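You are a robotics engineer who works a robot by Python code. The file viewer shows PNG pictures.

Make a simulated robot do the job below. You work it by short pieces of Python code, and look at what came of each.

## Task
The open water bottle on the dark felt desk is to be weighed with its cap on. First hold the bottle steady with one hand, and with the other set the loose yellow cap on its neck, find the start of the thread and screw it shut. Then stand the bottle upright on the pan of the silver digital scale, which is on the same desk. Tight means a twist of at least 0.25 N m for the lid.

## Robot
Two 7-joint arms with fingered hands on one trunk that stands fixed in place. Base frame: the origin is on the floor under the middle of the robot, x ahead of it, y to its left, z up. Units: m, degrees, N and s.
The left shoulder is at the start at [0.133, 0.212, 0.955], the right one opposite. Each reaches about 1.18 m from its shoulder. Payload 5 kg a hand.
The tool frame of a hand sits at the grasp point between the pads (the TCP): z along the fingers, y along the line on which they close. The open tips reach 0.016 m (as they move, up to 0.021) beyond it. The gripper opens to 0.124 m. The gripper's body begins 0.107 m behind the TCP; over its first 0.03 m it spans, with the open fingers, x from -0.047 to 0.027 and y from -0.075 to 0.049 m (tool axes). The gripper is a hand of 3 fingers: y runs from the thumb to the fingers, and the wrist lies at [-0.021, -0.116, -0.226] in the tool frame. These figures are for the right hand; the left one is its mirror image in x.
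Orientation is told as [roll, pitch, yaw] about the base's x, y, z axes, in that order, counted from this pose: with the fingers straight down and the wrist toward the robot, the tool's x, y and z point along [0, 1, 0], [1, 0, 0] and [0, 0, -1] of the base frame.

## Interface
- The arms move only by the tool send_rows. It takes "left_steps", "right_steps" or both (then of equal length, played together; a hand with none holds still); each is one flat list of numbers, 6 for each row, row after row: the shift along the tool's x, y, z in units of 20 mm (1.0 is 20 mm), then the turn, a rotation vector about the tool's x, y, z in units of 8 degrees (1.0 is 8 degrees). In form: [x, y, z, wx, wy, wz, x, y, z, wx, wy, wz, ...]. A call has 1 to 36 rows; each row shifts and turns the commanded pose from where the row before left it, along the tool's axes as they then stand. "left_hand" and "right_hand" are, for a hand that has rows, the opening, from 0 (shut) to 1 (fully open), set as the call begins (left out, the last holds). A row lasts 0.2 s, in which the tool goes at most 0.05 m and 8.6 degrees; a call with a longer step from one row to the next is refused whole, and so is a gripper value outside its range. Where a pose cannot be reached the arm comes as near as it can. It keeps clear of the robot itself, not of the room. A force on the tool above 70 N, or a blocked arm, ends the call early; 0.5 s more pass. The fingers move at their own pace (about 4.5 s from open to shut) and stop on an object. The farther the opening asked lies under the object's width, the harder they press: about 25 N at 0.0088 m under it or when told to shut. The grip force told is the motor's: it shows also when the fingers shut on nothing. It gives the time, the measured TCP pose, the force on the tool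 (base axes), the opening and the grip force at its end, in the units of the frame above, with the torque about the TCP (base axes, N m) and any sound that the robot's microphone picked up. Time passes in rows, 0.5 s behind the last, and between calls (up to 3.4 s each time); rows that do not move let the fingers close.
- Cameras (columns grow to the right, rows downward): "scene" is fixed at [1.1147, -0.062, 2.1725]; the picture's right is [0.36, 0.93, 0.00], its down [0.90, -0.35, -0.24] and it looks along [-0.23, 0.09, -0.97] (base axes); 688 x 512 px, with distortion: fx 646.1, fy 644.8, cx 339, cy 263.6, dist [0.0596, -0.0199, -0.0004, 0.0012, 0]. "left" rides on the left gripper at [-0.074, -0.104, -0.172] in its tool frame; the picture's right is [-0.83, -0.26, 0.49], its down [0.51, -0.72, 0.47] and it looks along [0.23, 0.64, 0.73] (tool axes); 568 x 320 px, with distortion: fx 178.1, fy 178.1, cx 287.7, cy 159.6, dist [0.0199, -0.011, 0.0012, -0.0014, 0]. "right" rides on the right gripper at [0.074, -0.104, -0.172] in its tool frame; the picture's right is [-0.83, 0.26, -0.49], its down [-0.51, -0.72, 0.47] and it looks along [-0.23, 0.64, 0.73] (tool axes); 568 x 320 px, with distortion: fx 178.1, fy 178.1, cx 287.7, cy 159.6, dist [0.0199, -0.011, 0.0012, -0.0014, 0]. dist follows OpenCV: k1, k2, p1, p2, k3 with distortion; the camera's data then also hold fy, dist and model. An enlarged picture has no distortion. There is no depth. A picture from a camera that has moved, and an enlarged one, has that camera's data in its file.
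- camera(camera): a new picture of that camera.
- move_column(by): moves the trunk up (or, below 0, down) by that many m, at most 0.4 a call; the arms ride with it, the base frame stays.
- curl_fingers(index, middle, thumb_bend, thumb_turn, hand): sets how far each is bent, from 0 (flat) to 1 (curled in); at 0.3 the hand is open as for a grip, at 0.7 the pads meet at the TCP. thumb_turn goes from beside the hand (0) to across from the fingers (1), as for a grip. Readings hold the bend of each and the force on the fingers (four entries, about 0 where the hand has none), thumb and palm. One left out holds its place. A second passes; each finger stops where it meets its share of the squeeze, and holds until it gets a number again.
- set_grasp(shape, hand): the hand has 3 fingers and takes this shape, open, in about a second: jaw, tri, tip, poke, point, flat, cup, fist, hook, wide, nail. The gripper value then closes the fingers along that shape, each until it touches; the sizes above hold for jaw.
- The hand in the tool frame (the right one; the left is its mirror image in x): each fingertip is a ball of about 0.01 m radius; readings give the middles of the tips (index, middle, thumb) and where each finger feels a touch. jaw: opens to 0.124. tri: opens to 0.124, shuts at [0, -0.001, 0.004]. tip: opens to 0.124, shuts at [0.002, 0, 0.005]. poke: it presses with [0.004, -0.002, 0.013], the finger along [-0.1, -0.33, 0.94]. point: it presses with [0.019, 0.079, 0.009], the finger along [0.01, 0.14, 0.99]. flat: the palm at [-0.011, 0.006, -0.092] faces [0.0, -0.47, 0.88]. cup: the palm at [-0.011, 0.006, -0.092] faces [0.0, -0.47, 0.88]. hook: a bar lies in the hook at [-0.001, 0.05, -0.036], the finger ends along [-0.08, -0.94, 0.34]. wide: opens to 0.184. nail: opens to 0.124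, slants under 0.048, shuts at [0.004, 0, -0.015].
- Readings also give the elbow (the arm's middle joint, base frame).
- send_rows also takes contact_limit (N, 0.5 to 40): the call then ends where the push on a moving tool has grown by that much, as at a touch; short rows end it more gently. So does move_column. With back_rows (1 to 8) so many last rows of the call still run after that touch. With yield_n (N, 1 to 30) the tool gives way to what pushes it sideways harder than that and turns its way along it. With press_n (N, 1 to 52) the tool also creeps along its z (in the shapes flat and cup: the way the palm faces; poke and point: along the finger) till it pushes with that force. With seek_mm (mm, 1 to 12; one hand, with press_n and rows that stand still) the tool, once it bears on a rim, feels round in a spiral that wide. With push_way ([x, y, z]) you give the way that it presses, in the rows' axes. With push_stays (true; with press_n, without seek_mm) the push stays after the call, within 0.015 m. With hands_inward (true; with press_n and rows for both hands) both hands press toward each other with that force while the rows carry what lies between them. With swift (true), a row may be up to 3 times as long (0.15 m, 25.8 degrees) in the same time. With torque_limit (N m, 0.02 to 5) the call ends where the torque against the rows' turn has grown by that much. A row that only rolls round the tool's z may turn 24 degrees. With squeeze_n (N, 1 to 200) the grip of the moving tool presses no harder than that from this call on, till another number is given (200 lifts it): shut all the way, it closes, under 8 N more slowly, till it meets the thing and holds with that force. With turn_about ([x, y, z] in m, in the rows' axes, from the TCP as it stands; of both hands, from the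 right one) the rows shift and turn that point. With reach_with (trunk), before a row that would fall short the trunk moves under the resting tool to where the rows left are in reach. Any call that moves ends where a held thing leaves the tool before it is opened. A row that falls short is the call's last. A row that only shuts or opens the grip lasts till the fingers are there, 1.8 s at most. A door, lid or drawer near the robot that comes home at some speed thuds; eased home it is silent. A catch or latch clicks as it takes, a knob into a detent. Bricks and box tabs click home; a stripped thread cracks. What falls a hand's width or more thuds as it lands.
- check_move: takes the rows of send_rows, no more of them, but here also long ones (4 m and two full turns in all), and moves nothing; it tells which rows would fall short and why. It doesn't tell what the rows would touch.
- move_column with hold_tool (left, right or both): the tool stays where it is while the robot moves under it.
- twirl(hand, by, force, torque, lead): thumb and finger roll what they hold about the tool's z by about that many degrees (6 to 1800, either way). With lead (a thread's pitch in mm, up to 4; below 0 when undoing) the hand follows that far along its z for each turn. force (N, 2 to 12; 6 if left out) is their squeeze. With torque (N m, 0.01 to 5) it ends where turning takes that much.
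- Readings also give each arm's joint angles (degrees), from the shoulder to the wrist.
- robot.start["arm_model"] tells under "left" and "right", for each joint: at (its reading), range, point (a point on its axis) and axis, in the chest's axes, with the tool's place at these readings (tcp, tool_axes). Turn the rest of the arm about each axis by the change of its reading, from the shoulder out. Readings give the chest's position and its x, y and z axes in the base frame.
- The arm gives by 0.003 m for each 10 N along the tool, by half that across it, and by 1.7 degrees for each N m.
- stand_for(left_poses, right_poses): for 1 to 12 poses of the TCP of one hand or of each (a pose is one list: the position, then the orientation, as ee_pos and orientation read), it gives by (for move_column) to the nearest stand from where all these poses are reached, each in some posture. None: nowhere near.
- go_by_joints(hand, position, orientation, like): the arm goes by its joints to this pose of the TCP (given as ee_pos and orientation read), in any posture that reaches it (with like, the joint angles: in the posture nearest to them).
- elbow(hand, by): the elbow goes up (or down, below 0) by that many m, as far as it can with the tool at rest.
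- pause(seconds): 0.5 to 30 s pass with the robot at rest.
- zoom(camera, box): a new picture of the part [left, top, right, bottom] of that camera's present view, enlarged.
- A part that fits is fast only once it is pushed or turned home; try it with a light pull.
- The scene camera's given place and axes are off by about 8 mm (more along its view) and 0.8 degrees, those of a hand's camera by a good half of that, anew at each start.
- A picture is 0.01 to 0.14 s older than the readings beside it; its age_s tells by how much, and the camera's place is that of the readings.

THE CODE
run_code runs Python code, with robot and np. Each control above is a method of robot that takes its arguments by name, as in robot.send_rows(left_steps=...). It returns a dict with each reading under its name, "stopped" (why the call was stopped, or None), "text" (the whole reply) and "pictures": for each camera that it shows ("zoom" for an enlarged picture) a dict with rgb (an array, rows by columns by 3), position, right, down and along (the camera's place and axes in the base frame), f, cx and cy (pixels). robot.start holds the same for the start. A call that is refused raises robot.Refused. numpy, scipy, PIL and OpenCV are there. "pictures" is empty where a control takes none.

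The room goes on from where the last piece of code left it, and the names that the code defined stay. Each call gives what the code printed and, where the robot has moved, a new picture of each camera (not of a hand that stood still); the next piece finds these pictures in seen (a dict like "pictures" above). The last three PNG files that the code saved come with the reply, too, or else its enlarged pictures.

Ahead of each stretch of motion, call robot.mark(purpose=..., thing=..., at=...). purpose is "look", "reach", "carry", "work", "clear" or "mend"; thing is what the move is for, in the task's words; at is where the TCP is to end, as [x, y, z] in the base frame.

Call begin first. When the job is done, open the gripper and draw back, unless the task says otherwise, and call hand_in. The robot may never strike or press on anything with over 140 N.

Request:
begin()

```text
The code runs in /workdir/runs/start0.
t: 0.0
left_ee_pos: [0.6072, 0.2745, 1.1436]
left_orientation: [0.0, 0.0, 0.0]
left_ft_force: [0.1, 0.0, -0.2]
left_wrist_torque: [0.03, 0.03, -0.02]
left_width: 0.1234
left_grasp_force: 0.1
left_shape: jaw
left_bend: [0.3, 0.3, 0.3, 0.97]
left_finger forces: [0.0, 0.1, 0.1, 0.0, 0.0, 0.0]
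left_fingertips: [[-0.0096, 0.0714, 0.0042], [0.0157, 0.0713, 0.0048], [0.0001, -0.0723, 0.0014]]
left_joint angles: [150.0, 57.3, -50.2, 115.2, 89.9, -115.2, 54.2]
left_elbow: [0.3949, 0.5994, 1.0637]
right_ee_pos: [0.6243, -0.2337, 1.095]
right_orientation: [0.0, 0.0, 0.0]
right_ft_force: [0.5, -0.1, -0.1]
right_wrist_torque: [0.01, -0.02, -0.02]
right_width: 0.1237
right_grasp_force: 0.0
right_shape: jaw
right_bend: [0.3, 0.3, 0.3, 0.97]
right_finger forces: [0.0, 0.1, 0.0, 0.0, 0.1, 0.0]
right_fingertips: [[0.0088, 0.0712, 0.004], [-0.0158, 0.0721, 0.0054], [0.0007, -0.0719, 0.0026]]
right_joint angles: [142.1, 53.4, -47.0, 119.7, -94.8, 115.2, -120.9]
right_elbow: [0.4316, -0.5798, 1.0277]
trunk travel left (down, up): [-0.151, 0.412]
chest position: [0.1181, -0.0006, 0.9691]
chest axes: [[0.7347, -0.0002, -0.6784], [0.0002, 1.0, 0.0], [0.6784, -0.0001, 0.7347]]
at 0 s; pictures: scene, right, left
```

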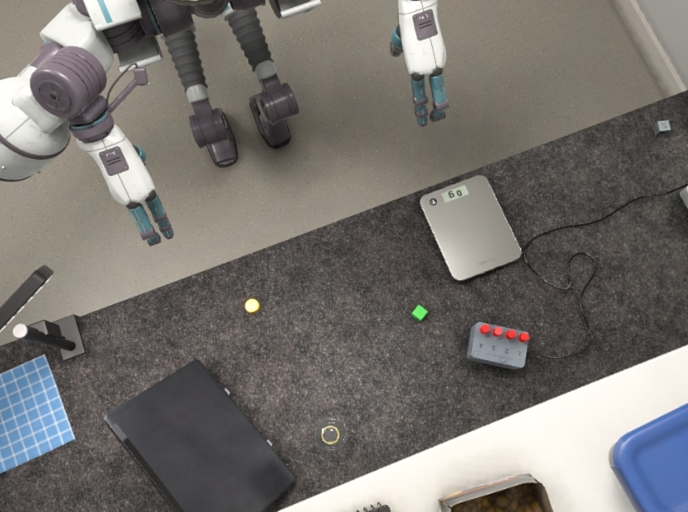

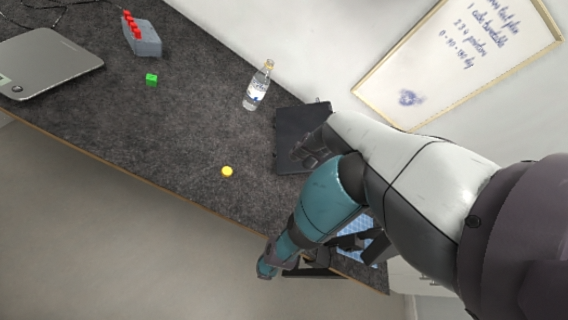

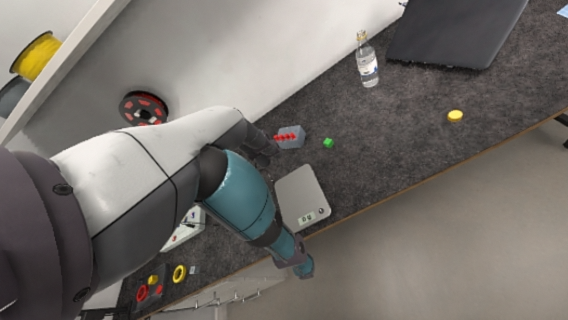

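```python
import pprint
s=robot.start
print([k for k in s])
pprint.pprint(s['arm_model'])
for c,p in s['pictures'].items():
    print(c,{k:v for k,v in p.items() if k!='rgb'})
Z={}
Z['sb']=robot.zoom(camera='scene',box=[290,390,375,465])['pictures']['zoom']
Z['rb']=robot.zoom(camera='right',box=[215,50,305,120])['pictures']['zoom']
Z['lb']=robot.zoom(camera='left',box=[320,22,410,95])['pictures']['zoom']
for c,p in Z.items():
    print(c,p['rgb'].shape,{k:v for k,v in p.items() if k!='rgb'})
```

```text
['stopped', 'text', 't', 'left_ee_pos', 'left_orientation', 'left_ft_force', 'left_wrist_torque', 'left_width', 'left_grasp_force', 'left_shape', 'left_bend', 'left_finger forces', 'left_fingertips', 'left_joint angles', 'left_elbow', 'right_ee_pos', 'right_orientation', 'right_ft_force', 'right_wrist_torque', 'right_width', 'right_grasp_force', 'right_shape', 'right_bend', 'right_finger forces', 'right_fingertips', 'right_joint angles', 'right_elbow', 'trunk travel left (down, up)', 'chest position', 'chest axes', 'pictures', 'arm_model']
{'left': {'at': [150.02, 57.28, -50.23, 115.22, 89.94, -115.17, 54.21],
          'axis': [[0.0, -1.0, 0.0],
                   [-0.8662, 0.0, 0.4997],
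                   [-0.2701, -0.8413, -0.4682],
                   [0.9347, -0.3458, 0.0822],
                   [0.3241, 0.7343, -0.5965],
                   [-0.1448, -0.5846, -0.7983],
                   [-0.984, 0.0001, 0.1784]],
          'point': [[0.02, 0.1279, 0.0],
                    [0.02, 0.2117, 0.0],
                    [0.0588, 0.3325, 0.0672],
                    [0.1409, 0.5993, 0.2556],
                    [0.1003, 0.5165, 0.3685],
                    [0.003, 0.296, 0.5477],
                    [0.0571, 0.296, 0.5378]],
          'range': [[-66.0, 170.0],
                    [-23.0, 147.0],
                    [-147.0, 147.0],
                    [2.0, 144.0],
                    [-164.0, 164.0],
                    [-115.0, 115.0],
                    [-172.0, 172.0]],
          'slides': [False, False, False, False, False, False, False],
          'tcp': [0.2411, 0.2747, 0.4605],
          'tool_axes': [[0.0002, 1.0, 0.0003],
                        [0.7346, -0.0003, 0.6784],
                        [0.6784, 0.0001, -0.7346]]},
 'right': {'at': [142.15, 53.42, -47.03, 119.67, -94.78, 115.16, -120.93],
           'axis': [[0.0, -1.0, 0.0],
                    [0.7896, 0.0, -0.6136],
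                    [0.3656, -0.8031, 0.4705],
                    [-0.9137, -0.4062, 0.0168],
                    [-0.3353, 0.7764, 0.5337],
                    [-0.1529, 0.5141, -0.844],
                    [0.984, -0.0001, -0.1783]],
           'point': [[0.02, -0.128, 0.0],
                     [0.02, -0.2117, 0.0],
                     [0.0725, -0.327, 0.0675],
                     [0.1885, -0.5803, 0.2568],
                     [0.1494, -0.4879, 0.3625],
                     [0.0487, -0.2547, 0.5228],
                     [0.1028, -0.2547, 0.513]],
           'range': [[-66.0, 170.0],
                     [-23.0, 147.0],
                     [-147.0, 147.0],
                     [2.0, 144.0],
                     [-164.0, 164.0],
                     [-115.0, 115.0],
                     [-172.0, 172.0]],
           'slides': [False, False, False, False, False, False, False],
           'tcp': [0.2868, -0.2334, 0.4357],
           'tool_axes': [[0.0001, 1.0, 0.0001],
                         [0.7346, -0.0002, 0.6785],
                         [0.6785, 0.0001, -0.7346]]}}
scene {'position': array([ 1.1147, -0.062 ,  2.1725]), 'right': array([0.361 , 0.9326, 0.    ]), 'down': array([ 0.9043, -0.35  , -0.2445]), 'along': array([-0.228 ,  0.0883, -0.9696]), 'f': 646.1, 'cx': 339.0, 'cy': 263.6, 'fy': 644.8, 'dist': array([ 0.0596, -0.0199, -0.0004,  0.0012,  0.    ]), 'model': 'radial', 'age_s': 0.023}
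right {'position': array([ 0.5208, -0.1598,  1.2677]), 'right': array([ 0.2623, -0.8297,  0.4926]), 'down': array([-0.721 , -0.5078, -0.4715]), 'along': array([ 0.6414, -0.2315, -0.7314]), 'f': 178.1, 'cx': 287.7, 'cy': 159.6, 'fy': 178.1, 'dist': array([ 0.0199, -0.011 ,  0.0012, -0.0014,  0.    ]), 'model': 'radial', 'age_s': 0.032}
left {'position': array([0.5035, 0.2008, 1.3156]), 'right': array([-0.2615, -0.8301, -0.4925]), 'down': array([-0.7211,  0.5073, -0.4719]), 'along': array([ 0.6415,  0.2317, -0.7312]), 'f': 178.1, 'cx': 287.7, 'cy': 159.6, 'fy': 178.1, 'dist': array([ 0.0199, -0.011 ,  0.0012, -0.0014,  0.    ]), 'model': 'radial', 'age_s': 0.027}
sb (510, 688, 3) {'position': array([ 1.1147, -0.062 ,  2.1725]), 'right': array([0.361 , 0.9326, 0.    ]), 'down': array([ 0.9043, -0.35  , -0.2445]), 'along': array([-0.228 ,  0.0883, -0.9696]), 'f': 4428.0, 'cx': 388.4, 'cy': -866.2, 'age_s': 0.023}
rb (319, 568, 3) {'position': array([ 0.5208, -0.1598,  1.2677]), 'right': array([ 0.2623, -0.8297,  0.4926]), 'down': array([-0.721 , -0.5078, -0.4715]), 'along': array([ 0.6414, -0.2315, -0.7314]), 'f': 815.8, 'cx': 409.9, 'cy': 500.0, 'age_s': 0.032}
lb (319, 568, 3) {'position': array([0.5035, 0.2008, 1.3156]), 'right': array([-0.2615, -0.8301, -0.4925]), 'down': array([-0.7211,  0.5073, -0.4719]), 'along': array([ 0.6415,  0.2317, -0.7312]), 'f': 780.8, 'cx': -54.3, 'cy': 601.2, 'age_s': 0.027}
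at 0 s; pictures: 002_zoom.png, 003_zoom.png, 004_zoom.png
```

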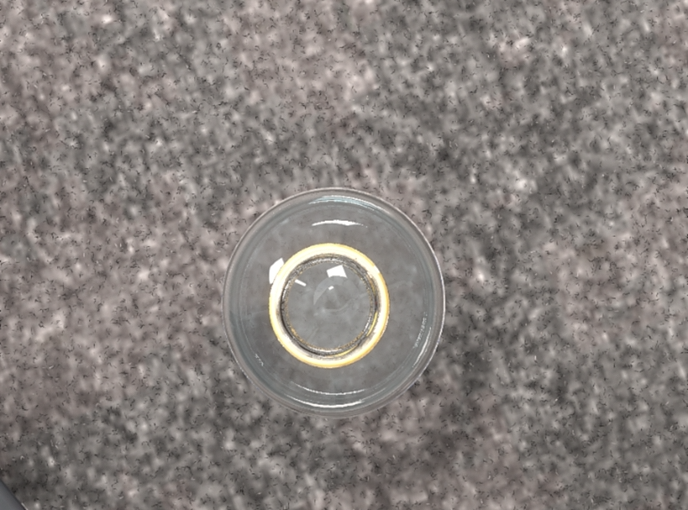

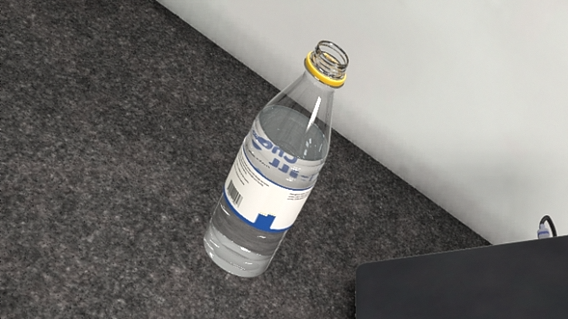

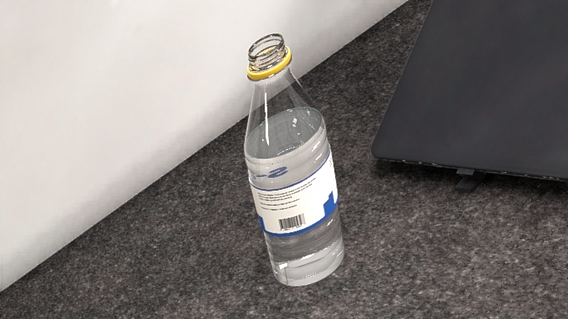

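```python
Z['sc']=robot.zoom(camera='scene',box=[222,283,282,328])['pictures']['zoom']
Z['rc']=robot.zoom(camera='right',box=[197,154,257,188])['pictures']['zoom']
Z['lc']=robot.zoom(camera='left',box=[425,99,485,133])['pictures']['zoom']
```

```text
at 0 s; pictures: 005_zoom.png, 006_zoom.png, 007_zoom.png
```

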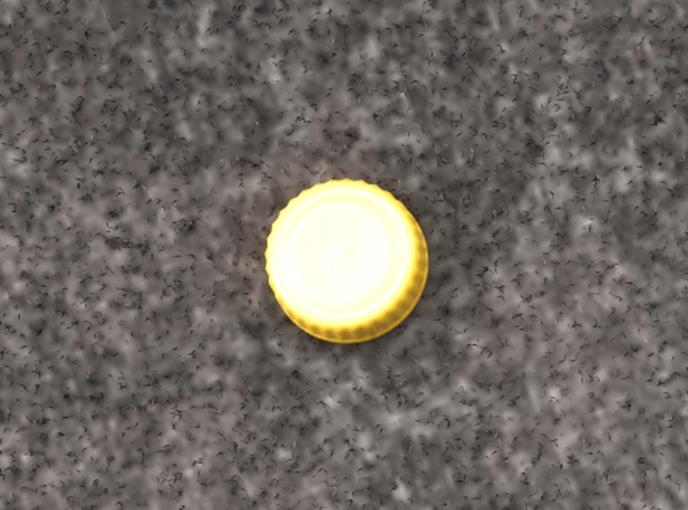

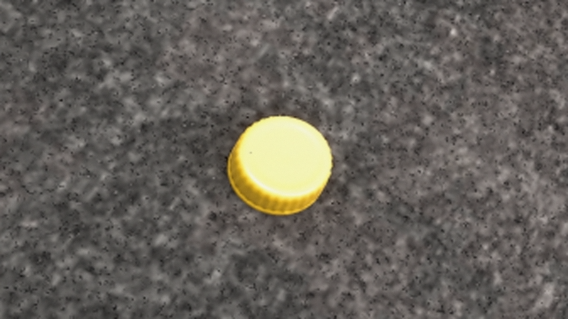

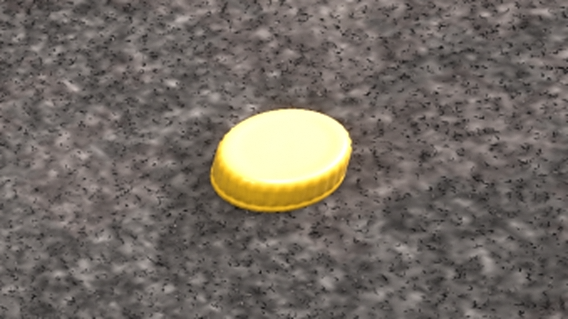

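```python
Z['ss']=robot.zoom(camera='scene',box=[390,165,555,288])['pictures']['zoom']
Z['rs']=robot.zoom(camera='right',box=[0,10,170,110])['pictures']['zoom']
Z['ls']=robot.zoom(camera='left',box=[220,130,400,240])['pictures']['zoom']
```

```text
at 0 s; pictures: 008_zoom.png, 009_zoom.png, 010_zoom.png
```

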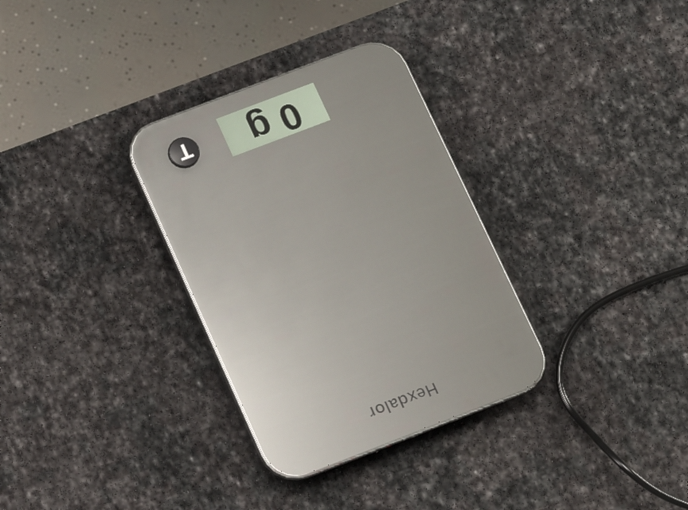

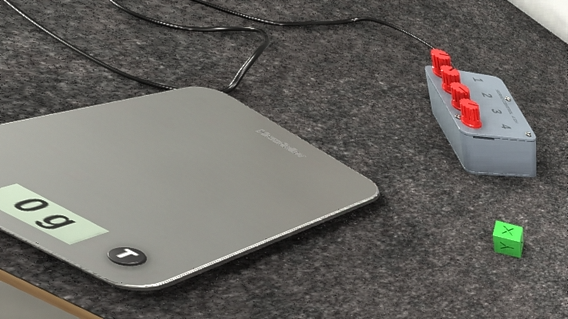

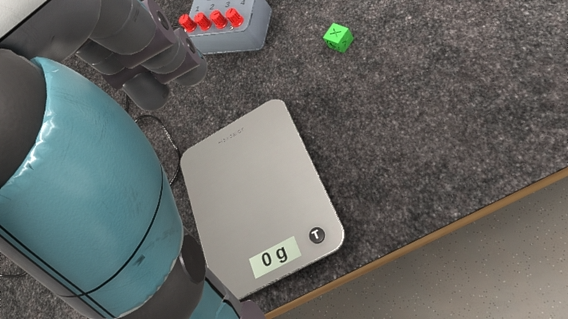

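```python
Z['sn']=robot.zoom(camera='scene',box=[305,415,357,454])['pictures']['zoom']
Z['rn']=robot.zoom(camera='right',box=[245,52,293,79])['pictures']['zoom']
Z['ln']=robot.zoom(camera='left',box=[338,23,386,50])['pictures']['zoom']
```

```text
at 0 s; pictures: 011_zoom.png, 012_zoom.png, 013_zoom.png
```

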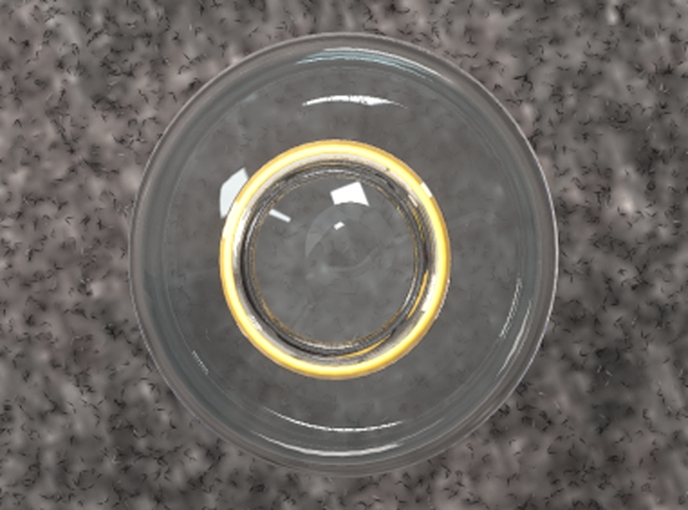

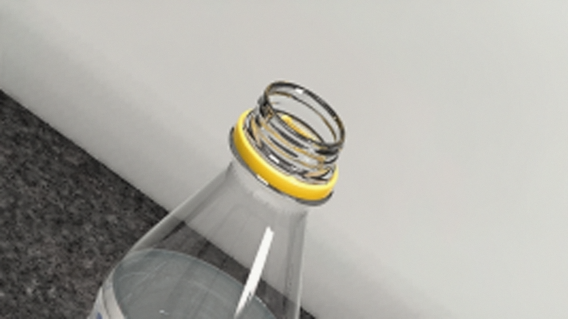

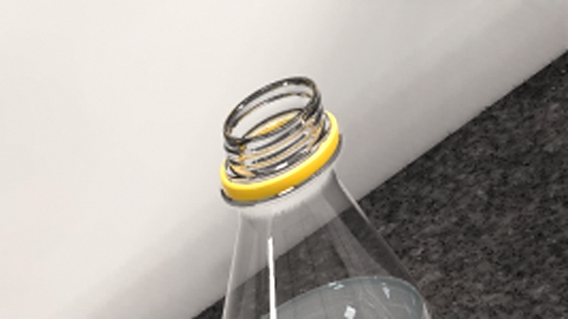

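```python
from scipy.spatial.transform import Rotation as Rot
from scipy.optimize import least_squares
import cv2
from PIL import Image, ImageDraw
np.set_printoptions(precision=4,suppress=True)
def ray(p,u,v):
    if 'dist' in p:
        K=np.array([[p['f'],0,p['cx']],[0,p['fy'],p['cy']],[0,0,1]])
        x,y=cv2.undistortPoints(np.array([[[u,v]]],float),K,np.array(p['dist']))[0,0]
    else: x,y=(u-p['cx'])/p['f'],(v-p['cy'])/p['f']
    d=p['right']*x+p['down']*y+p['along']
    return np.array(p['position']),d/np.linalg.norm(d)
def proj(p,X):
    X=np.atleast_2d(X)-p['position']
    c=np.stack([X@p['right'],X@p['down'],X@p['along']],1)
    if 'dist' in p:
        K=np.array([[p['f'],0,p['cx']],[0,p['fy'],p['cy']],[0,0,1]])
        return cv2.projectPoints(c,np.zeros(3),np.zeros(3),K,np.array(p['dist']))[0][:,0]
    return c[:,:2]/c[:,2:]*p['f']+[p['cx'],p['cy']]
def tri(obs):
    A=np.zeros((3,3));b=np.zeros(3);R=[]
    for p,u,v in obs:
        o,d=ray(Z[p] if isinstance(p,str) else p,u,v);M=np.eye(3)-np.outer(d,d);A+=M;b+=M@o;R.append((o,M))
    X=np.linalg.solve(A,b)
    return X,np.array([np.linalg.norm(M@(X-o)) for o,M in R])
def onz(p,u,v,z):
    o,d=ray(Z[p] if isinstance(p,str) else p,u,v);return o+d*(z-o[2])/d[2]
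O={'captop':[('sc',341,255),('rc',285,154),('lc',285,145)],
'mouth':[('sn',334,259),('rn',305,115),('ln',272,111)],
'T':[('ss',184,152),('rs',127,256),('ls',317,235)],
'base':[('sb',335,301),('rb',237,250),('lb',308,263)],
'dispA':[('ss',233,156),('rs',109,232),('ls',293,236.5)],
'dispB':[('ss',216,118),('rs',70,244),('ls',302,257)],
}
for k,o in O.items():
    print(k,*tri(o),'hands only',*tri(o[1:]))
```

```text
captop [ 0.8022 -0.149   0.7589] [0.0006 0.0017 0.0017] hands only [ 0.8028 -0.1497  0.7578] [0.0016 0.0016]
mouth [ 1.1241 -0.082   0.959 ] [0.002  0.0037 0.0042] hands only [ 1.138  -0.084   0.9521] [0.0012 0.0012]
T [0.7247 0.3243 0.7658] [0.0033 0.0008 0.003 ] hands only [0.7262 0.3282 0.7623] [0.0007 0.0007]
base [ 1.1249 -0.0821  0.75  ] [0.0021 0.0028 0.004 ] hands only [ 1.1374 -0.0835  0.7399] [0.0004 0.0004]
dispA [0.7362 0.35   0.764 ] [0.0041 0.0009 0.004 ] hands only [0.7388 0.3556 0.7587] [0.0007 0.0007]
dispB [0.7121 0.3496 0.7645] [0.0037 0.0019 0.0038] hands only [0.7136 0.3541 0.7607] [0.0019 0.0019]
at 0 s; pictures: none, as the robot has not moved
```

```python
Z['sall']=robot.zoom(camera='scene',box=[200,250,688,512])['pictures']['zoom']
Z['lall']=robot.zoom(camera='left',box=[0,0,320,180])['pictures']['zoom']
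Z['rall']=robot.zoom(camera='right',box=[100,0,400,170])['pictures']['zoom']
S=s['pictures']
print('desk front',onz(S['scene'],90,313,.745),onz(S['scene'],680,93,.745))
print('desk back (scene)',onz(S['scene'],280,511,.745),onz(S['scene'],686,347,.745))
print('desk back (right)',onz(S['right'],165,2,.745),onz(S['right'],302,103,.745))
print('desk back (left)',onz(S['left'],402,16,.745),onz(S['left'],258,120,.745))
print('laptop',[onz(S['scene'],*q,.765) for q in [(197,360),(295,480),(105,418)]])
print('cube',onz(S['scene'],419,313,.76),'box',[onz(S['scene'],*q,.78) for q in [(472,323),(530,332),(526,368),(467,359)]])
print('scale',[onz('ss',*q,.764) for q in [(120,127),(392,30),(555,387),(278,490)]])
print('lamp',onz(S['scene'],68,338,.76))
```

```text
desk front [ 0.6852 -0.4884  0.745 ] [0.6802 0.9804 0.745 ]
desk back (scene) [ 1.2268 -0.2361  0.745 ] [1.2254 0.7025 0.745 ]
desk back (right) [1.3993 0.4659 0.745 ] [ 1.3804 -0.2918  0.745 ]
desk back (left) [ 1.4045 -0.404   0.745 ] [1.3893 0.4703 0.745 ]
laptop [array([ 0.8736, -0.2973,  0.765 ]), array([ 1.1805, -0.1848,  0.765 ]), array([ 0.9188, -0.5135,  0.765 ])]
cube [0.9515 0.1907 0.76  ] box [array([1.0152, 0.2853, 0.78  ]), array([1.0775, 0.393 , 0.78  ]), array([1.144, 0.352, 0.78 ]), array([1.0822, 0.2436, 0.78  ])]
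scale [array([0.6981, 0.2939, 0.764 ]), array([0.7001, 0.4591, 0.764 ]), array([0.9216, 0.4562, 0.764 ]), array([0.9197, 0.2927, 0.764 ])]
lamp [ 0.7258 -0.5427  0.76  ]
at 0 s; pictures: 014_zoom.png, 015_zoom.png, 016_zoom.png
```

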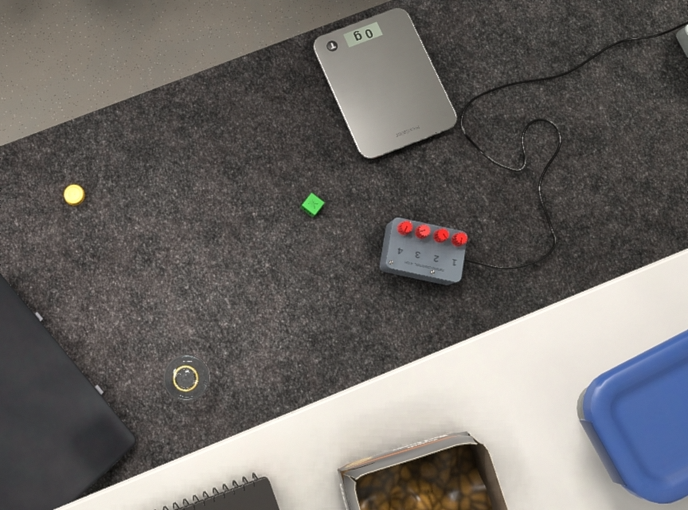

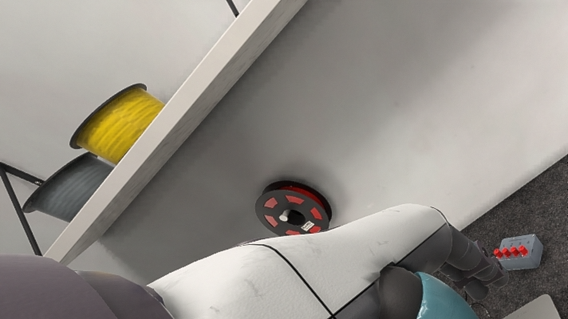

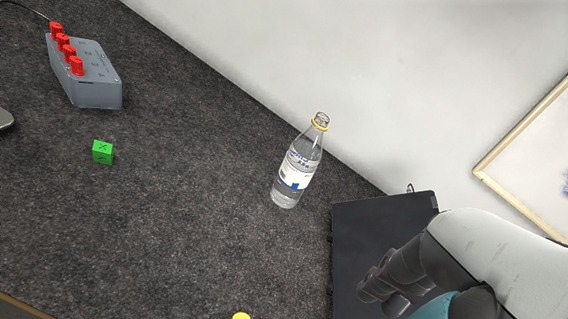

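```python
# shelf edge
o,d1=ray(S['scene'],280,511);_,d2=ray(S['scene'],686,347);n=np.cross(d1,d2)
for q in [(252,0),(45,253),(280,0),(60,262)]:
    o2,d=ray(Z['lall'],*q);print('shelf',o2+d*((o-o2)@n)/(d@n))
def ymask(im):
    im=im.astype(int);m=((im[...,0]>120)&(im[...,0]-im[...,2]>50))|((im[...,0]>245)&(im[...,1]>245))
    return m.astype(np.uint8)
def contour(p,mask=None):
    m=ymask(p['rgb']) if mask is None else mask
    cs,_=cv2.findContours(m,cv2.RETR_EXTERNAL,cv2.CHAIN_APPROX_NONE)
    return max(cs,key=cv2.contourArea)[:,0].astype(float)
th=np.linspace(0,2*np.pi,90,endpoint=False)
def circ(c,r,R=np.eye(3)):
    return np.array(c)+ (np.stack([np.cos(th),np.sin(th),0*th],1)*r)@R.T
from scipy.spatial import ConvexHull
def hulld(P,q):
    e=ConvexHull(P).equations
    return (q@e[:,:2].T+e[:,2]).max(1)
C={k:contour(Z[k])[::3] for k in ['sc','rc','lc']}
def res(x):
    out=[]
    rb,rt,h,f=x[:4]
    for i,k in enumerate(C):
        c=np.array([.8022+x[4+2*i],-.149+x[5+2*i],.7585])
        P=np.vstack([circ(c-[0,0,h],rb),circ(c-[0,0,f],rt),circ(c-[0,0,.3*f],rt-.3*f),circ(c,rt-f)])
        out.append(hulld(proj(Z[k],P),C[k])+.5)
    return np.concatenate(out)
r=least_squares(res,[.016,.015,.013,.001]+[0]*6,x_scale=1e-3,diff_step=None)
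print(r.x*1000,np.std(r.fun))
print(robot.stand_for(right_poses=[[1.13,-.083,.96,0,0,0],[.802,-.149,.762,0,0,0]])['text'])
Z['h1']=robot.zoom(camera='scene',box=[0,0,340,255])['pictures']['zoom']
Z['h2']=robot.zoom(camera='scene',box=[330,0,510,135])['pictures']['zoom']
```

```text
shelf [1.1739 0.4033 1.4078]
shelf [1.1729 1.0996 1.408 ]
shelf [1.1755 0.3721 1.3888]
shelf [1.1746 1.1148 1.3866]
[15.8103 15.3868 12.6826  1.71   -0.674   0.6083 -1.7563 -1.0925  2.2923
 -0.6226] 0.6743580628929533
by: None
at 0 s; pictures: scene, 018_zoom.png, 019_zoom.png
```

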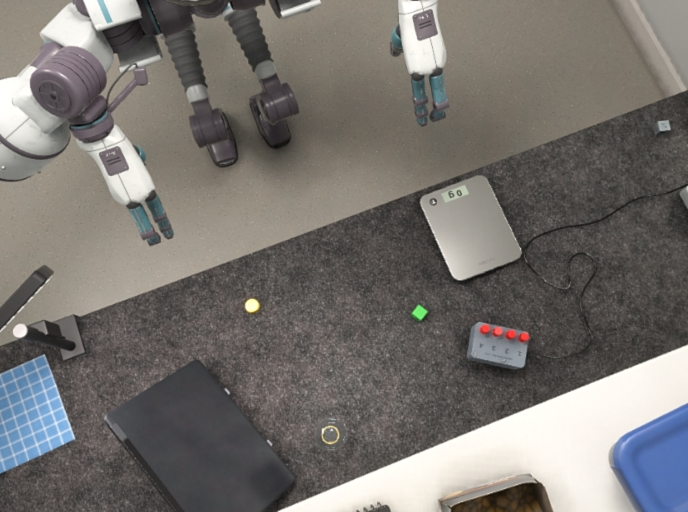

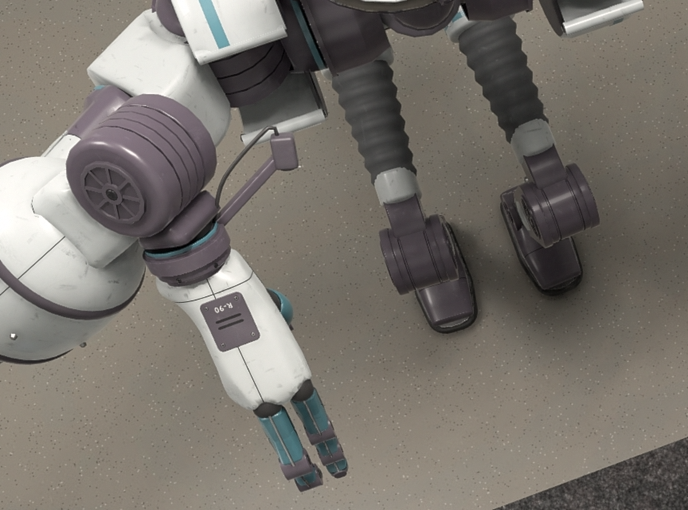

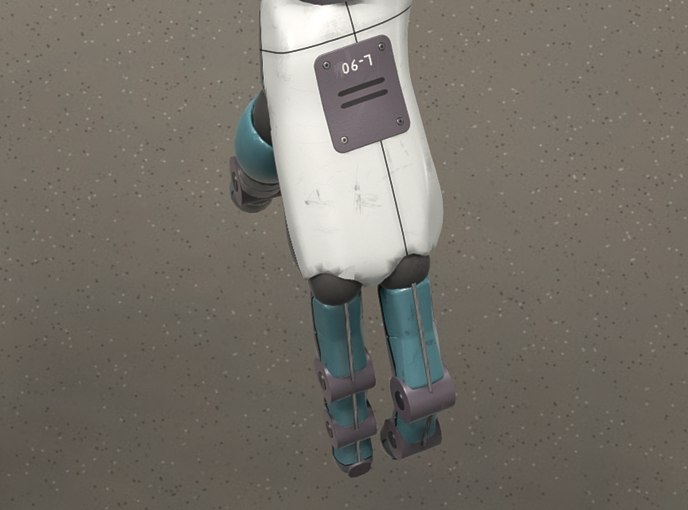

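```python
R0=np.array([[0,1,0],[1,0,0],[0,0,-1.]]).T
def Rof(o): return Rot.from_euler('xyz',o,degrees=True).as_matrix()@R0
def Oof(R): return Rot.from_matrix(R@R0.T).as_euler('xyz',degrees=True)
AM=s['arm_model']
last=s
def fk(h,q,st=None):
    st=st or last
    m=AM[h];R=np.eye(3);t=np.zeros(3);pts=[]
    for i in range(7):
        a=np.array(m['axis'][i]);p=np.array(m['point'][i])
        pts.append(R@p+t)
        Ri=Rot.from_rotvec(a/np.linalg.norm(a)*np.radians(q[i]-m['at'][i])).as_matrix()
        t=R@(p-Ri@p)+t;R=R@Ri
    Cc=np.array(st['chest axes']).T;cp=np.array(st['chest position'])
    return cp+Cc@(R@np.array(m['tcp'])+t),Cc@R@np.array(m['tool_axes']).T,np.array(pts)@Cc.T+cp
def ik(h,p,R,q0,st=None,w=2e-5):
    rg=np.array(AM[h]['range'],float);q0=np.clip(q0,rg[:,0]+.5,rg[:,1]-.5)
    def f(q):
        P,Q,_=fk(h,q,st)
        return np.r_[P-p,.3*Rot.from_matrix(Q@R.T).as_rotvec(),w*(q-q0)]
    r=least_squares(f,q0,bounds=(rg[:,0],rg[:,1]),max_nfev=60)
    return r.x,np.linalg.norm(r.fun[:6])
print(fk('right',s['right_joint angles']))
def Rside(yaw,pitch=0):
    z=np.array([np.cos(np.radians(yaw))*np.cos(np.radians(pitch)),np.sin(np.radians(yaw))*np.cos(np.radians(pitch)),-np.sin(np.radians(pitch))])
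    y=np.array([-np.sin(np.radians(yaw)),np.cos(np.radians(yaw)),0]);return np.stack([np.cross(y,z),y,z],1)
def sf(**k):
    return robot.stand_for(**k)['by']
for x in [1.13,1.08,1.03,.98,.93,.88]:
    print(x,[sf(right_poses=[[x,-.083,.96,0,0,yw]]) for yw in (-30,0,30,60)],[round(ik('right',[x,-.083,.96],Rof([0,0,yw]),s['right_joint angles'])[1],3) for yw in (-30,0,30,60)])
print('cap',[sf(right_poses=[[.802,-.149,.762,0,0,yw]]) for yw in (-30,0,30,60)])
for yw in (-15,-30,-45,-60,-75):
    q,e=ik('left',[1.14,-.09,.845],Rside(yw,0),s['left_joint angles'])
    print(yw,sf(left_poses=[[1.14,-.09,.845,*Oof(Rside(yw,0))]]),q.round(),round(e,4),fk('left',q)[2][3])
```

```text
(array([ 0.6243, -0.234 ,  1.0943]), array([[ 0.0006,  1.    , -0.0002],
       [ 1.    , -0.0007, -0.0003],
       [-0.0003, -0.0002, -1.    ]]), array([[ 0.1328, -0.1286,  0.9555],
       [ 0.1328, -0.2123,  0.9555],
       [ 0.2171, -0.3276,  0.9694],
       [ 0.4309, -0.5809,  1.0297],
       [ 0.4738, -0.4884,  1.1338],
       [ 0.5085, -0.2552,  1.3199],
       [ 0.5416, -0.2552,  1.276 ]]))
1.13 [None, None, None, None] [np.float64(0.006), np.float64(0.0), np.float64(0.06), np.float64(0.176)]
1.08 [None, 0.0, None, None] [np.float64(0.0), np.float64(0.0), np.float64(0.034), np.float64(0.155)]
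1.03 [0.0, 0.0, 0.0, None] [np.float64(0.0), np.float64(0.0), np.float64(0.009), np.float64(0.135)]
0.98 [0.0, 0.0, 0.0, 0.0] [np.float64(0.0), np.float64(0.0), np.float64(0.0), np.float64(0.115)]
0.93 [0.0, 0.0, 0.0, 0.0] [np.float64(0.0), np.float64(0.0), np.float64(0.0), np.float64(0.095)]
0.88 [0.0, 0.0, 0.0, 0.0] [np.float64(0.0), np.float64(0.0), np.float64(0.0), np.float64(0.075)]
cap [0.0, 0.0, 0.0, 0.0]
-15 -0.1 [110.  -1. -63.  55. -32. -71. 172.] 0.0 [0.5795 0.1681 0.7858]
-30 -0.1 [111.   8. -67.  64. -24. -58. 172.] 0.0 [0.5816 0.2418 0.7887]
-45 -0.1 [ 91.  -9. -15.  67. -20. -28. 113.] 0.0 [0.5068 0.1239 0.668 ]
-60 -0.1 [ 94.  -4. -16.  63.  24. -24.  77.] 0.0 [0.5245 0.1668 0.6819]
-75 -0.1 [125.  18. -92.  53.  71.   8. 105.] 0.0001 [0.5943 0.3242 0.8888]
at 0 s; pictures: scene
```

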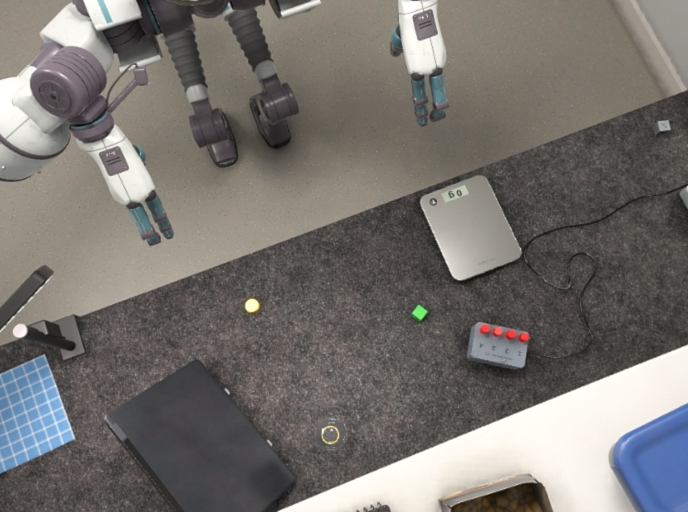

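```python
def pose(h,st=None):
    st=st or last
    return np.array(st[h+'_ee_pos']),Rof(st[h+'_orientation'])
def torows(p0,R0_,path):
    out=[];p,R=p0,R0_
    for P,Q in path:
        out+=list(R.T@(np.array(P)-p)/.02)+list(np.degrees(Rot.from_matrix(R.T@Q).as_rotvec())/8)
        p,R=np.array(P),Q
    return [float(v) for v in out]
def chk(h,path):
    return robot.check_move(**{h+'_steps':torows(*pose(h),path)})
for pt in (0,15,30):
  for yw in (-30,-45,-60):
    R=Rside(yw,pt);g=np.array([1.13,-.083,.845])+.01*R[:,2]
    r=chk('left',[(g-.12*R[:,2],R),(g,R)])
    print(pt,yw,r['text'].replace('\n',' | '))
print([k for k in r])
```

```text
0 -30 every row is in reach | left fingertips at the last pose, as now bent (base frame): [[1.178, -0.028, 0.854], [1.179, -0.029, 0.829], [1.105, -0.151, 0.845]]
0 -45 every row is in reach | left fingertips at the last pose, as now bent (base frame): [[1.19, -0.043, 0.854], [1.191, -0.043, 0.829], [1.088, -0.142, 0.845]]
0 -60 every row is in reach | left fingertips at the last pose, as now bent (base frame): [[1.199, -0.06, 0.854], [1.199, -0.06, 0.829], [1.074, -0.129, 0.845]]
15 -30 every row is in reach | left fingertips at the last pose, as now bent (base frame): [[1.18, -0.029, 0.85], [1.175, -0.027, 0.826], [1.104, -0.151, 0.842]]
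15 -45 every row is in reach | left fingertips at the last pose, as now bent (base frame): [[1.192, -0.044, 0.85], [1.188, -0.04, 0.826], [1.088, -0.142, 0.842]]
15 -60 every row is in reach | left fingertips at the last pose, as now bent (base frame): [[1.2, -0.061, 0.85], [1.197, -0.056, 0.826], [1.074, -0.129, 0.842]]
30 -30 every row is in reach | left fingertips at the last pose, as now bent (base frame): [[1.18, -0.03, 0.846], [1.17, -0.024, 0.824], [1.103, -0.151, 0.839]]
30 -45 every row is in reach | left fingertips at the last pose, as now bent (base frame): [[1.192, -0.044, 0.846], [1.184, -0.036, 0.824], [1.087, -0.141, 0.839]]
30 -60 every row is in reach | left fingertips at the last pose, as now bent (base frame): [[1.2, -0.062, 0.846], [1.194, -0.052, 0.824], [1.073, -0.128, 0.839]]
['stopped', 'text', 'every row is in reach', 'left fingertips at the last pose, as now bent (base frame)', 'pictures']
at 0 s; pictures: scene
```

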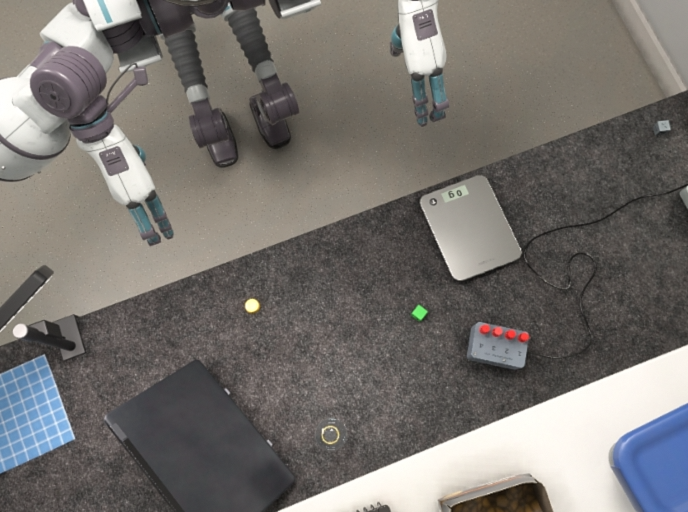

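```python
from scipy.spatial.transform import Slerp
def smooth(t): return t*t*(3-2*t)
def ease(t,a=.25):
    v=1/(1-a)
    return v*t*t/(2*a) if t<a else (1-v*(1-t)**2/(2*a) if t>1-a else v*(t-a/2))
def bez(P,t):
    P=[np.array(p,float) for p in P]
    while len(P)>1:P=[a*(1-t)+b*t for a,b in zip(P,P[1:])]
    return P[0]
def curve(P,Ra,Rb,n,r0=0,r1=1):
    sl=Slerp([0,1],Rot.from_matrix([Ra,Rb]))
    return [(bez(P,ease(i/n)),sl(np.clip(ease(np.clip((i/n-r0)/(r1-r0),0,1)),0,1)).as_matrix()) for i in range(1,n+1)]
def sim(h,path,q=None,every=3):
    q=np.array(last[h+'_joint angles']) if q is None else q
    for i,(p,R) in enumerate(path):
        q,e=ik(h,p,R,q);pts=fk(h,q)[2]
        if i%every==0 or i==len(path)-1:print(i,q.round(),round(e,3),'elb',pts[3].round(2),'wr',pts[5].round(2))
    return q
def overlay(p,curves,name,sc=2):
    im=Image.fromarray(p['rgb']).resize((p['rgb'].shape[1]*sc,p['rgb'].shape[0]*sc),Image.LANCZOS);d=ImageDraw.Draw(im)
    for c in curves:
        for u,v in (proj(p,c)+.5)*sc:d.ellipse([u-1,v-1,u+1,v+1],fill=(255,0,0))
    im.save(name)
for k in ['rb','lb']:
    overlay(Z[k],[circ([1.138,-.084,z],.032)[::2] for z in (.74,.80,.84,.87)]+[circ([1.138,-.084,.952],.0127)[::3]],k+'.png')
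B0=np.array([1.13,-.083,.85]);Rg=Rside(-45,20)
p,R=pose('left');pre=B0-.13*Rg[:,2]
path=curve([p,pre-.12*Rg[:,2],pre],R,Rg,20)
q=sim('left',path);q=sim('left',curve([pre,B0+.01*Rg[:,2]],Rg,Rg,6),q)
q=sim('left',curve([B0,[.9,0,.85]],Rg,Rside(-60,20),6),q)
q=sim('left',curve([[.9,0,.85],[.83,.376,.87]],Rside(-60,20),Rside(-45,20),6),q)
rows=np.array(torows(p,R,path)).reshape(-1,6);print(np.linalg.norm(rows[:,:3],axis=1).max()*.02,np.linalg.norm(rows[:,3:],axis=1).max()*8)
print(chk('left',path)['text'])
```

```text
0 [ 150.   57.  -51.  115.   90. -114.   55.] 0.0 elb [0.4  0.6  1.06] wr [0.5  0.29 1.37]
3 [ 144.   55.  -53.  115.   82. -106.   61.] 0.0 elb [0.42 0.59 1.03] wr [0.55 0.27 1.32]
6 [134.  50. -56. 112.  68. -91.  74.] 0.0 elb [0.46 0.56 0.98] wr [0.64 0.24 1.22]
9 [126.  44. -58. 107.  53. -79.  88.] 0.0 elb [0.5  0.52 0.93] wr [0.71 0.19 1.13]
12 [118.  37. -58. 101.  37. -69. 104.] 0.0 elb [0.52 0.48 0.87] wr [0.76 0.15 1.05]
15 [111.  30. -56.  96.  21. -64. 120.] 0.0 elb [0.54 0.43 0.82] wr [0.8  0.1  0.98]
18 [108.  26. -55.  93.  13. -62. 129.] 0.0 elb [0.54 0.4  0.79] wr [0.81 0.08 0.95]
19 [108.  26. -55.  93.  12. -62. 129.] 0.0 elb [0.54 0.39 0.79] wr [0.81 0.08 0.95]
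0 [108.  25. -55.  91.  11. -61. 129.] 0.0 elb [0.55 0.39 0.79] wr [0.81 0.07 0.95]
3 [110.  16. -57.  76.   7. -55. 130.] 0.0 elb [0.57 0.31 0.79] wr [0.87 0.01 0.92]
5 [111.  11. -58.  68.   6. -51. 131.] 0.0 elb [0.58 0.27 0.8 ] wr [ 0.9  -0.02  0.9 ]
0 [110.  15. -58.  75.   7. -53. 130.] 0.0 elb [0.57 0.3  0.79] wr [0.88 0.   0.91]
3 [103.  32. -57. 104.  16. -56. 128.] 0.0 elb [0.51 0.44 0.76] wr [0.74 0.09 0.91]
5 [101.  39. -56. 114.  19. -55. 128.] 0.0 elb [0.47 0.49 0.77] wr [0.69 0.13 0.91]
0 [100.  42. -55. 115.  20. -55. 128.] 0.0 elb [0.46 0.51 0.77] wr [0.68 0.16 0.91]
3 [ 92.  70. -47. 122.  27. -44. 134.] 0.0 elb [0.29 0.65 0.85] wr [0.62 0.36 0.92]
5 [ 89.  82. -46. 121.  28. -35. 138.] 0.0 elb [0.22 0.68 0.91] wr [0.59 0.45 0.93]
0.051617820469884834 5.442305711994489
every row is in reach
left fingertips at the last pose, as now bent (base frame): [[1.099, 0.049, 0.901], [1.094, 0.054, 0.877], [0.994, -0.049, 0.893]]
at 0 s; pictures: scene, rb.png, lb.png
```

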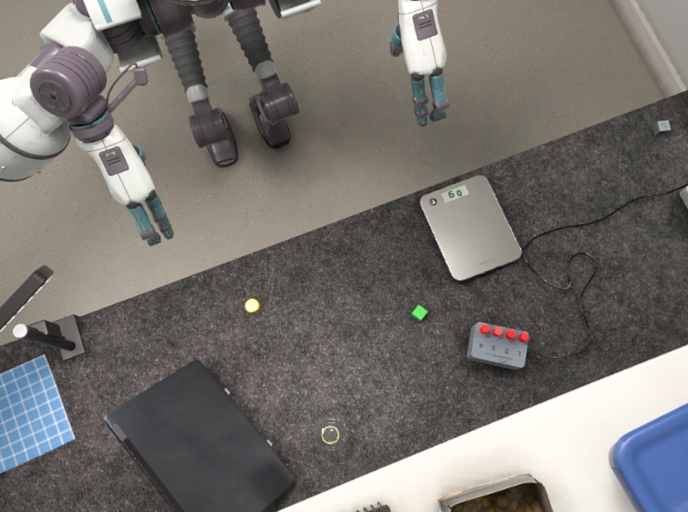

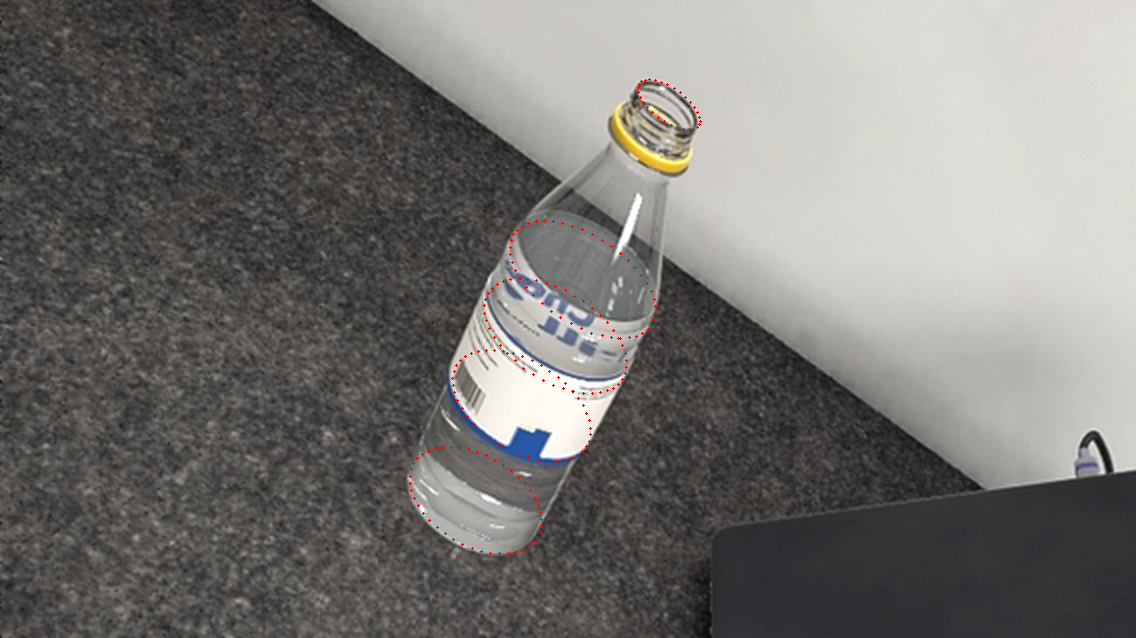

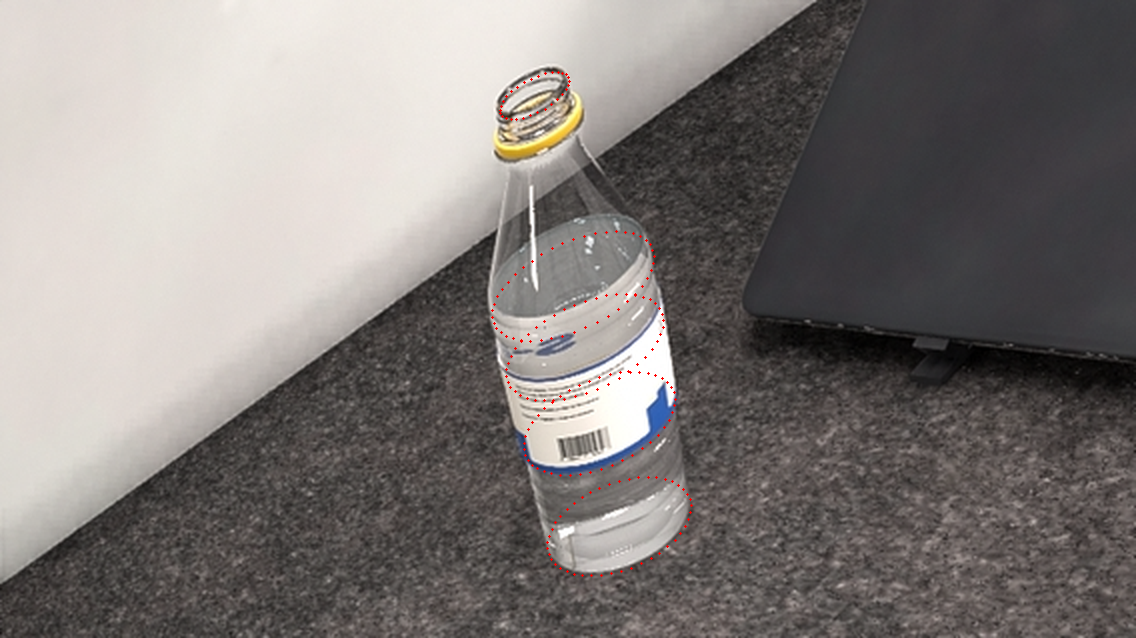

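```python
CMD={h:pose(h,s) for h in ('left','right')}
def show(r,h):
    print('stopped:',r['stopped'],'t',r.get('t'))
    for l in r['text'].split('\n'):
        if l.startswith(h) or not (l.startswith('left_') or l.startswith('right_') or l.startswith('chest axes') or l.startswith('t:')):print('  ',l)
def go(h,path,hand=None,quiet=False,**k):
    global last
    a={h+'_steps':torows(*CMD[h],path)}
    if hand is not None:a[h+'_hand']=hand
    r=robot.send_rows(**a,**k);last=r
    CMD[h]=(np.array(path[-1][0]),path[-1][1])
    if r['stopped'] or 'press_n' in k or 'yield_n' in k:CMD[h]=pose(h)
    if not quiet:show(r,h)
    return r
B0=np.array([1.13,-.083,.84]);Rg=Rside(-45,22)
p,R=CMD['left'];pre=B0-.14*Rg[:,2]+[0,0,.03]
robot.mark(purpose='reach',thing='water bottle',at=list(pre))
r=go('left',curve([p,pre-.12*Rg[:,2]+[0,0,.02],pre],R,Rg,21))
print(pre,Oof(Rg))
```

```text
stopped: None t 4.5
   left_ee_pos: [1.0382, 0.0086, 0.9222]
   left_orientation: [-67.6, -0.1, 44.9]
   left_ft_force: [-0.2, 0.0, -1.0]
   left_wrist_torque: [0.01, -0.01, 0.03]
   left_width: 0.1239
   left_grasp_force: 0.0
   left_shape: jaw
   left_bend: [0.3, 0.3, 0.3, 0.97]
   left_finger forces: [0.0, 0.0, 0.1, 0.0, 0.0, 0.1]
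   left_fingertips: [[-0.0096, 0.0714, 0.0042], [0.0156, 0.0722, 0.0053], [0.0001, -0.0723, 0.0014]]
   left_joint angles: [113.8, 28.1, -58.7, 93.4, 17.4, -64.1, 129.6]
   left_elbow: [0.5521, 0.4081, 0.83]
   left joints allow a turn about the tool's z of: [360.0, -120.0]
   trunk travel left (down, up): [-0.151, 0.412]
   chest position: [0.1184, -0.0014, 0.9682]
[1.0382 0.0088 0.9224] [-68.   0.  45.]
at 4 s; pictures: scene, left
```

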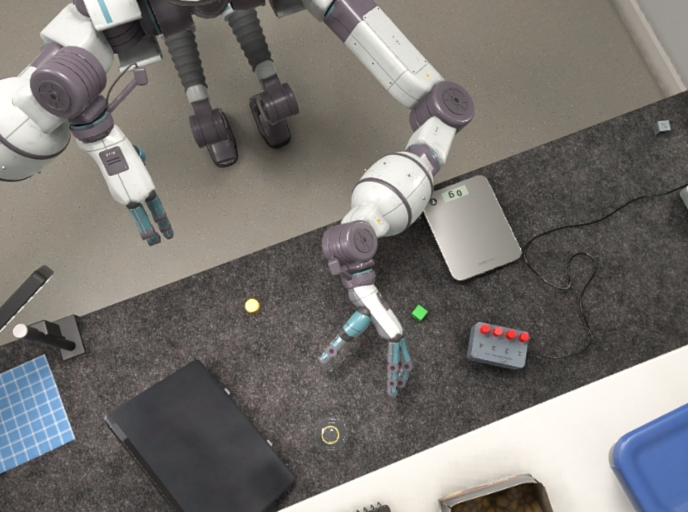

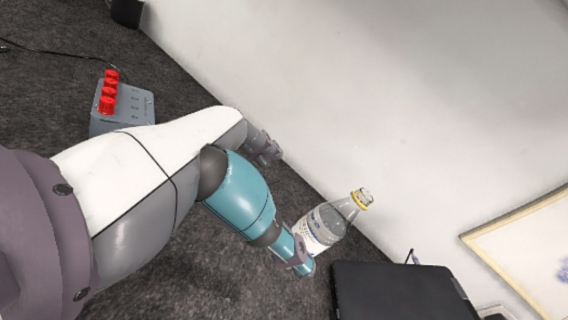

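```python
Z['ln2']=robot.zoom(camera='left',box=[315,172,410,226])['pictures']['zoom']
Z['sh2']=robot.zoom(camera='scene',box=[280,320,460,455])['pictures']['zoom']
Z['r2']=robot.zoom(camera='right',box=[0,0,320,180])['pictures']['zoom']
```

```text
at 4 s; pictures: 069_zoom.png, 070_zoom.png, 071_zoom.png
```

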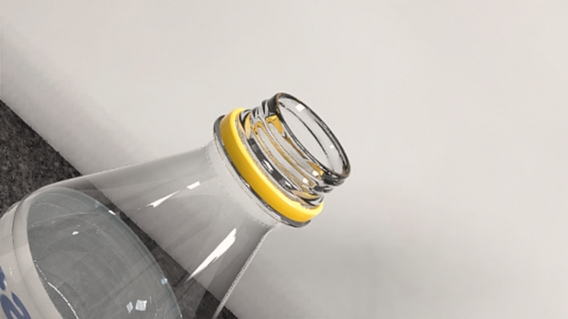

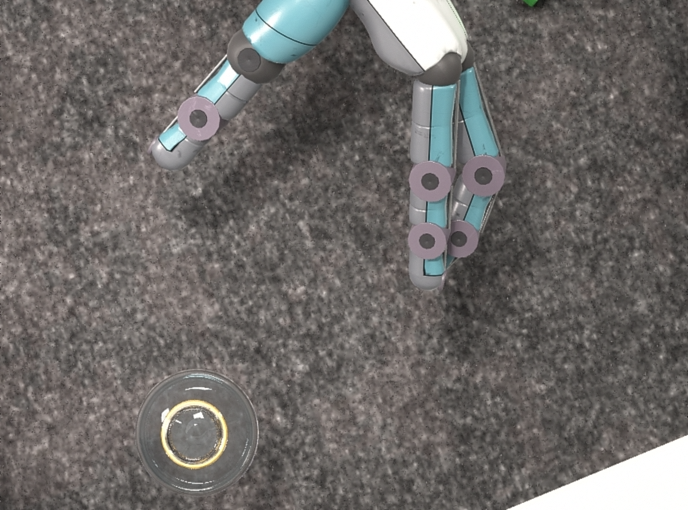

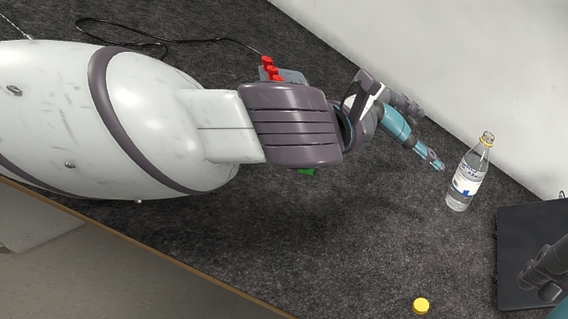

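```python
p,R=pose('left');tips=np.array(last['left_fingertips'])@R.T+p
for t,q in ((tips[0],(426,273)),(tips[2],(169,152))):
    print(t,onz('sh2',*q,t[2])-t)
print(onz('sh2',195,434,.95))
print(tri(O['mouth']+[('ln2',312,136)]))
q=sim('left',curve([pre,B0+.01*Rg[:,2]],Rg,Rg,6))
q=sim('left',curve([B0,[.92,0,.84]],Rg,Rside(-60,22),6),q)
print(onz(seen['scene'],392,195,.925))
```

```text
[1.0941 0.0536 0.9296] [-0.0025 -0.0004 -0.    ]
[ 0.9879 -0.0433  0.9214] [ 0.0006 -0.0015  0.    ]
[ 1.1224 -0.0816  0.95  ]
(array([ 1.124 , -0.082 ,  0.9597]), array([0.0019, 0.004 , 0.0041, 0.001 ]))
0 [114.  27. -59.  92.  17. -63. 130.] 0.0 elb [0.55 0.4  0.83] wr [0.81 0.07 0.98]
3 [113.  17. -62.  76.  11. -56. 132.] 0.0 elb [0.58 0.32 0.82] wr [0.87 0.01 0.93]
5 [114.  12. -62.  68.   9. -52. 133.] 0.0 elb [0.59 0.28 0.82] wr [ 0.9  -0.02  0.9 ]
0 [113.  16. -62.  74.  10. -53. 132.] 0.0 elb [0.58 0.31 0.81] wr [ 0.88 -0.    0.9 ]
3 [107.  33. -62. 101.  18. -55. 130.] 0.0 elb [0.52 0.44 0.79] wr [0.76 0.09 0.9 ]
5 [105.  40. -61. 110.  21. -53. 129.] 0.0 elb [0.48 0.49 0.79] wr [0.71 0.13 0.9 ]
[0.7254 0.2049 0.925 ]
at 4 s; pictures: none, as the robot has not moved
```

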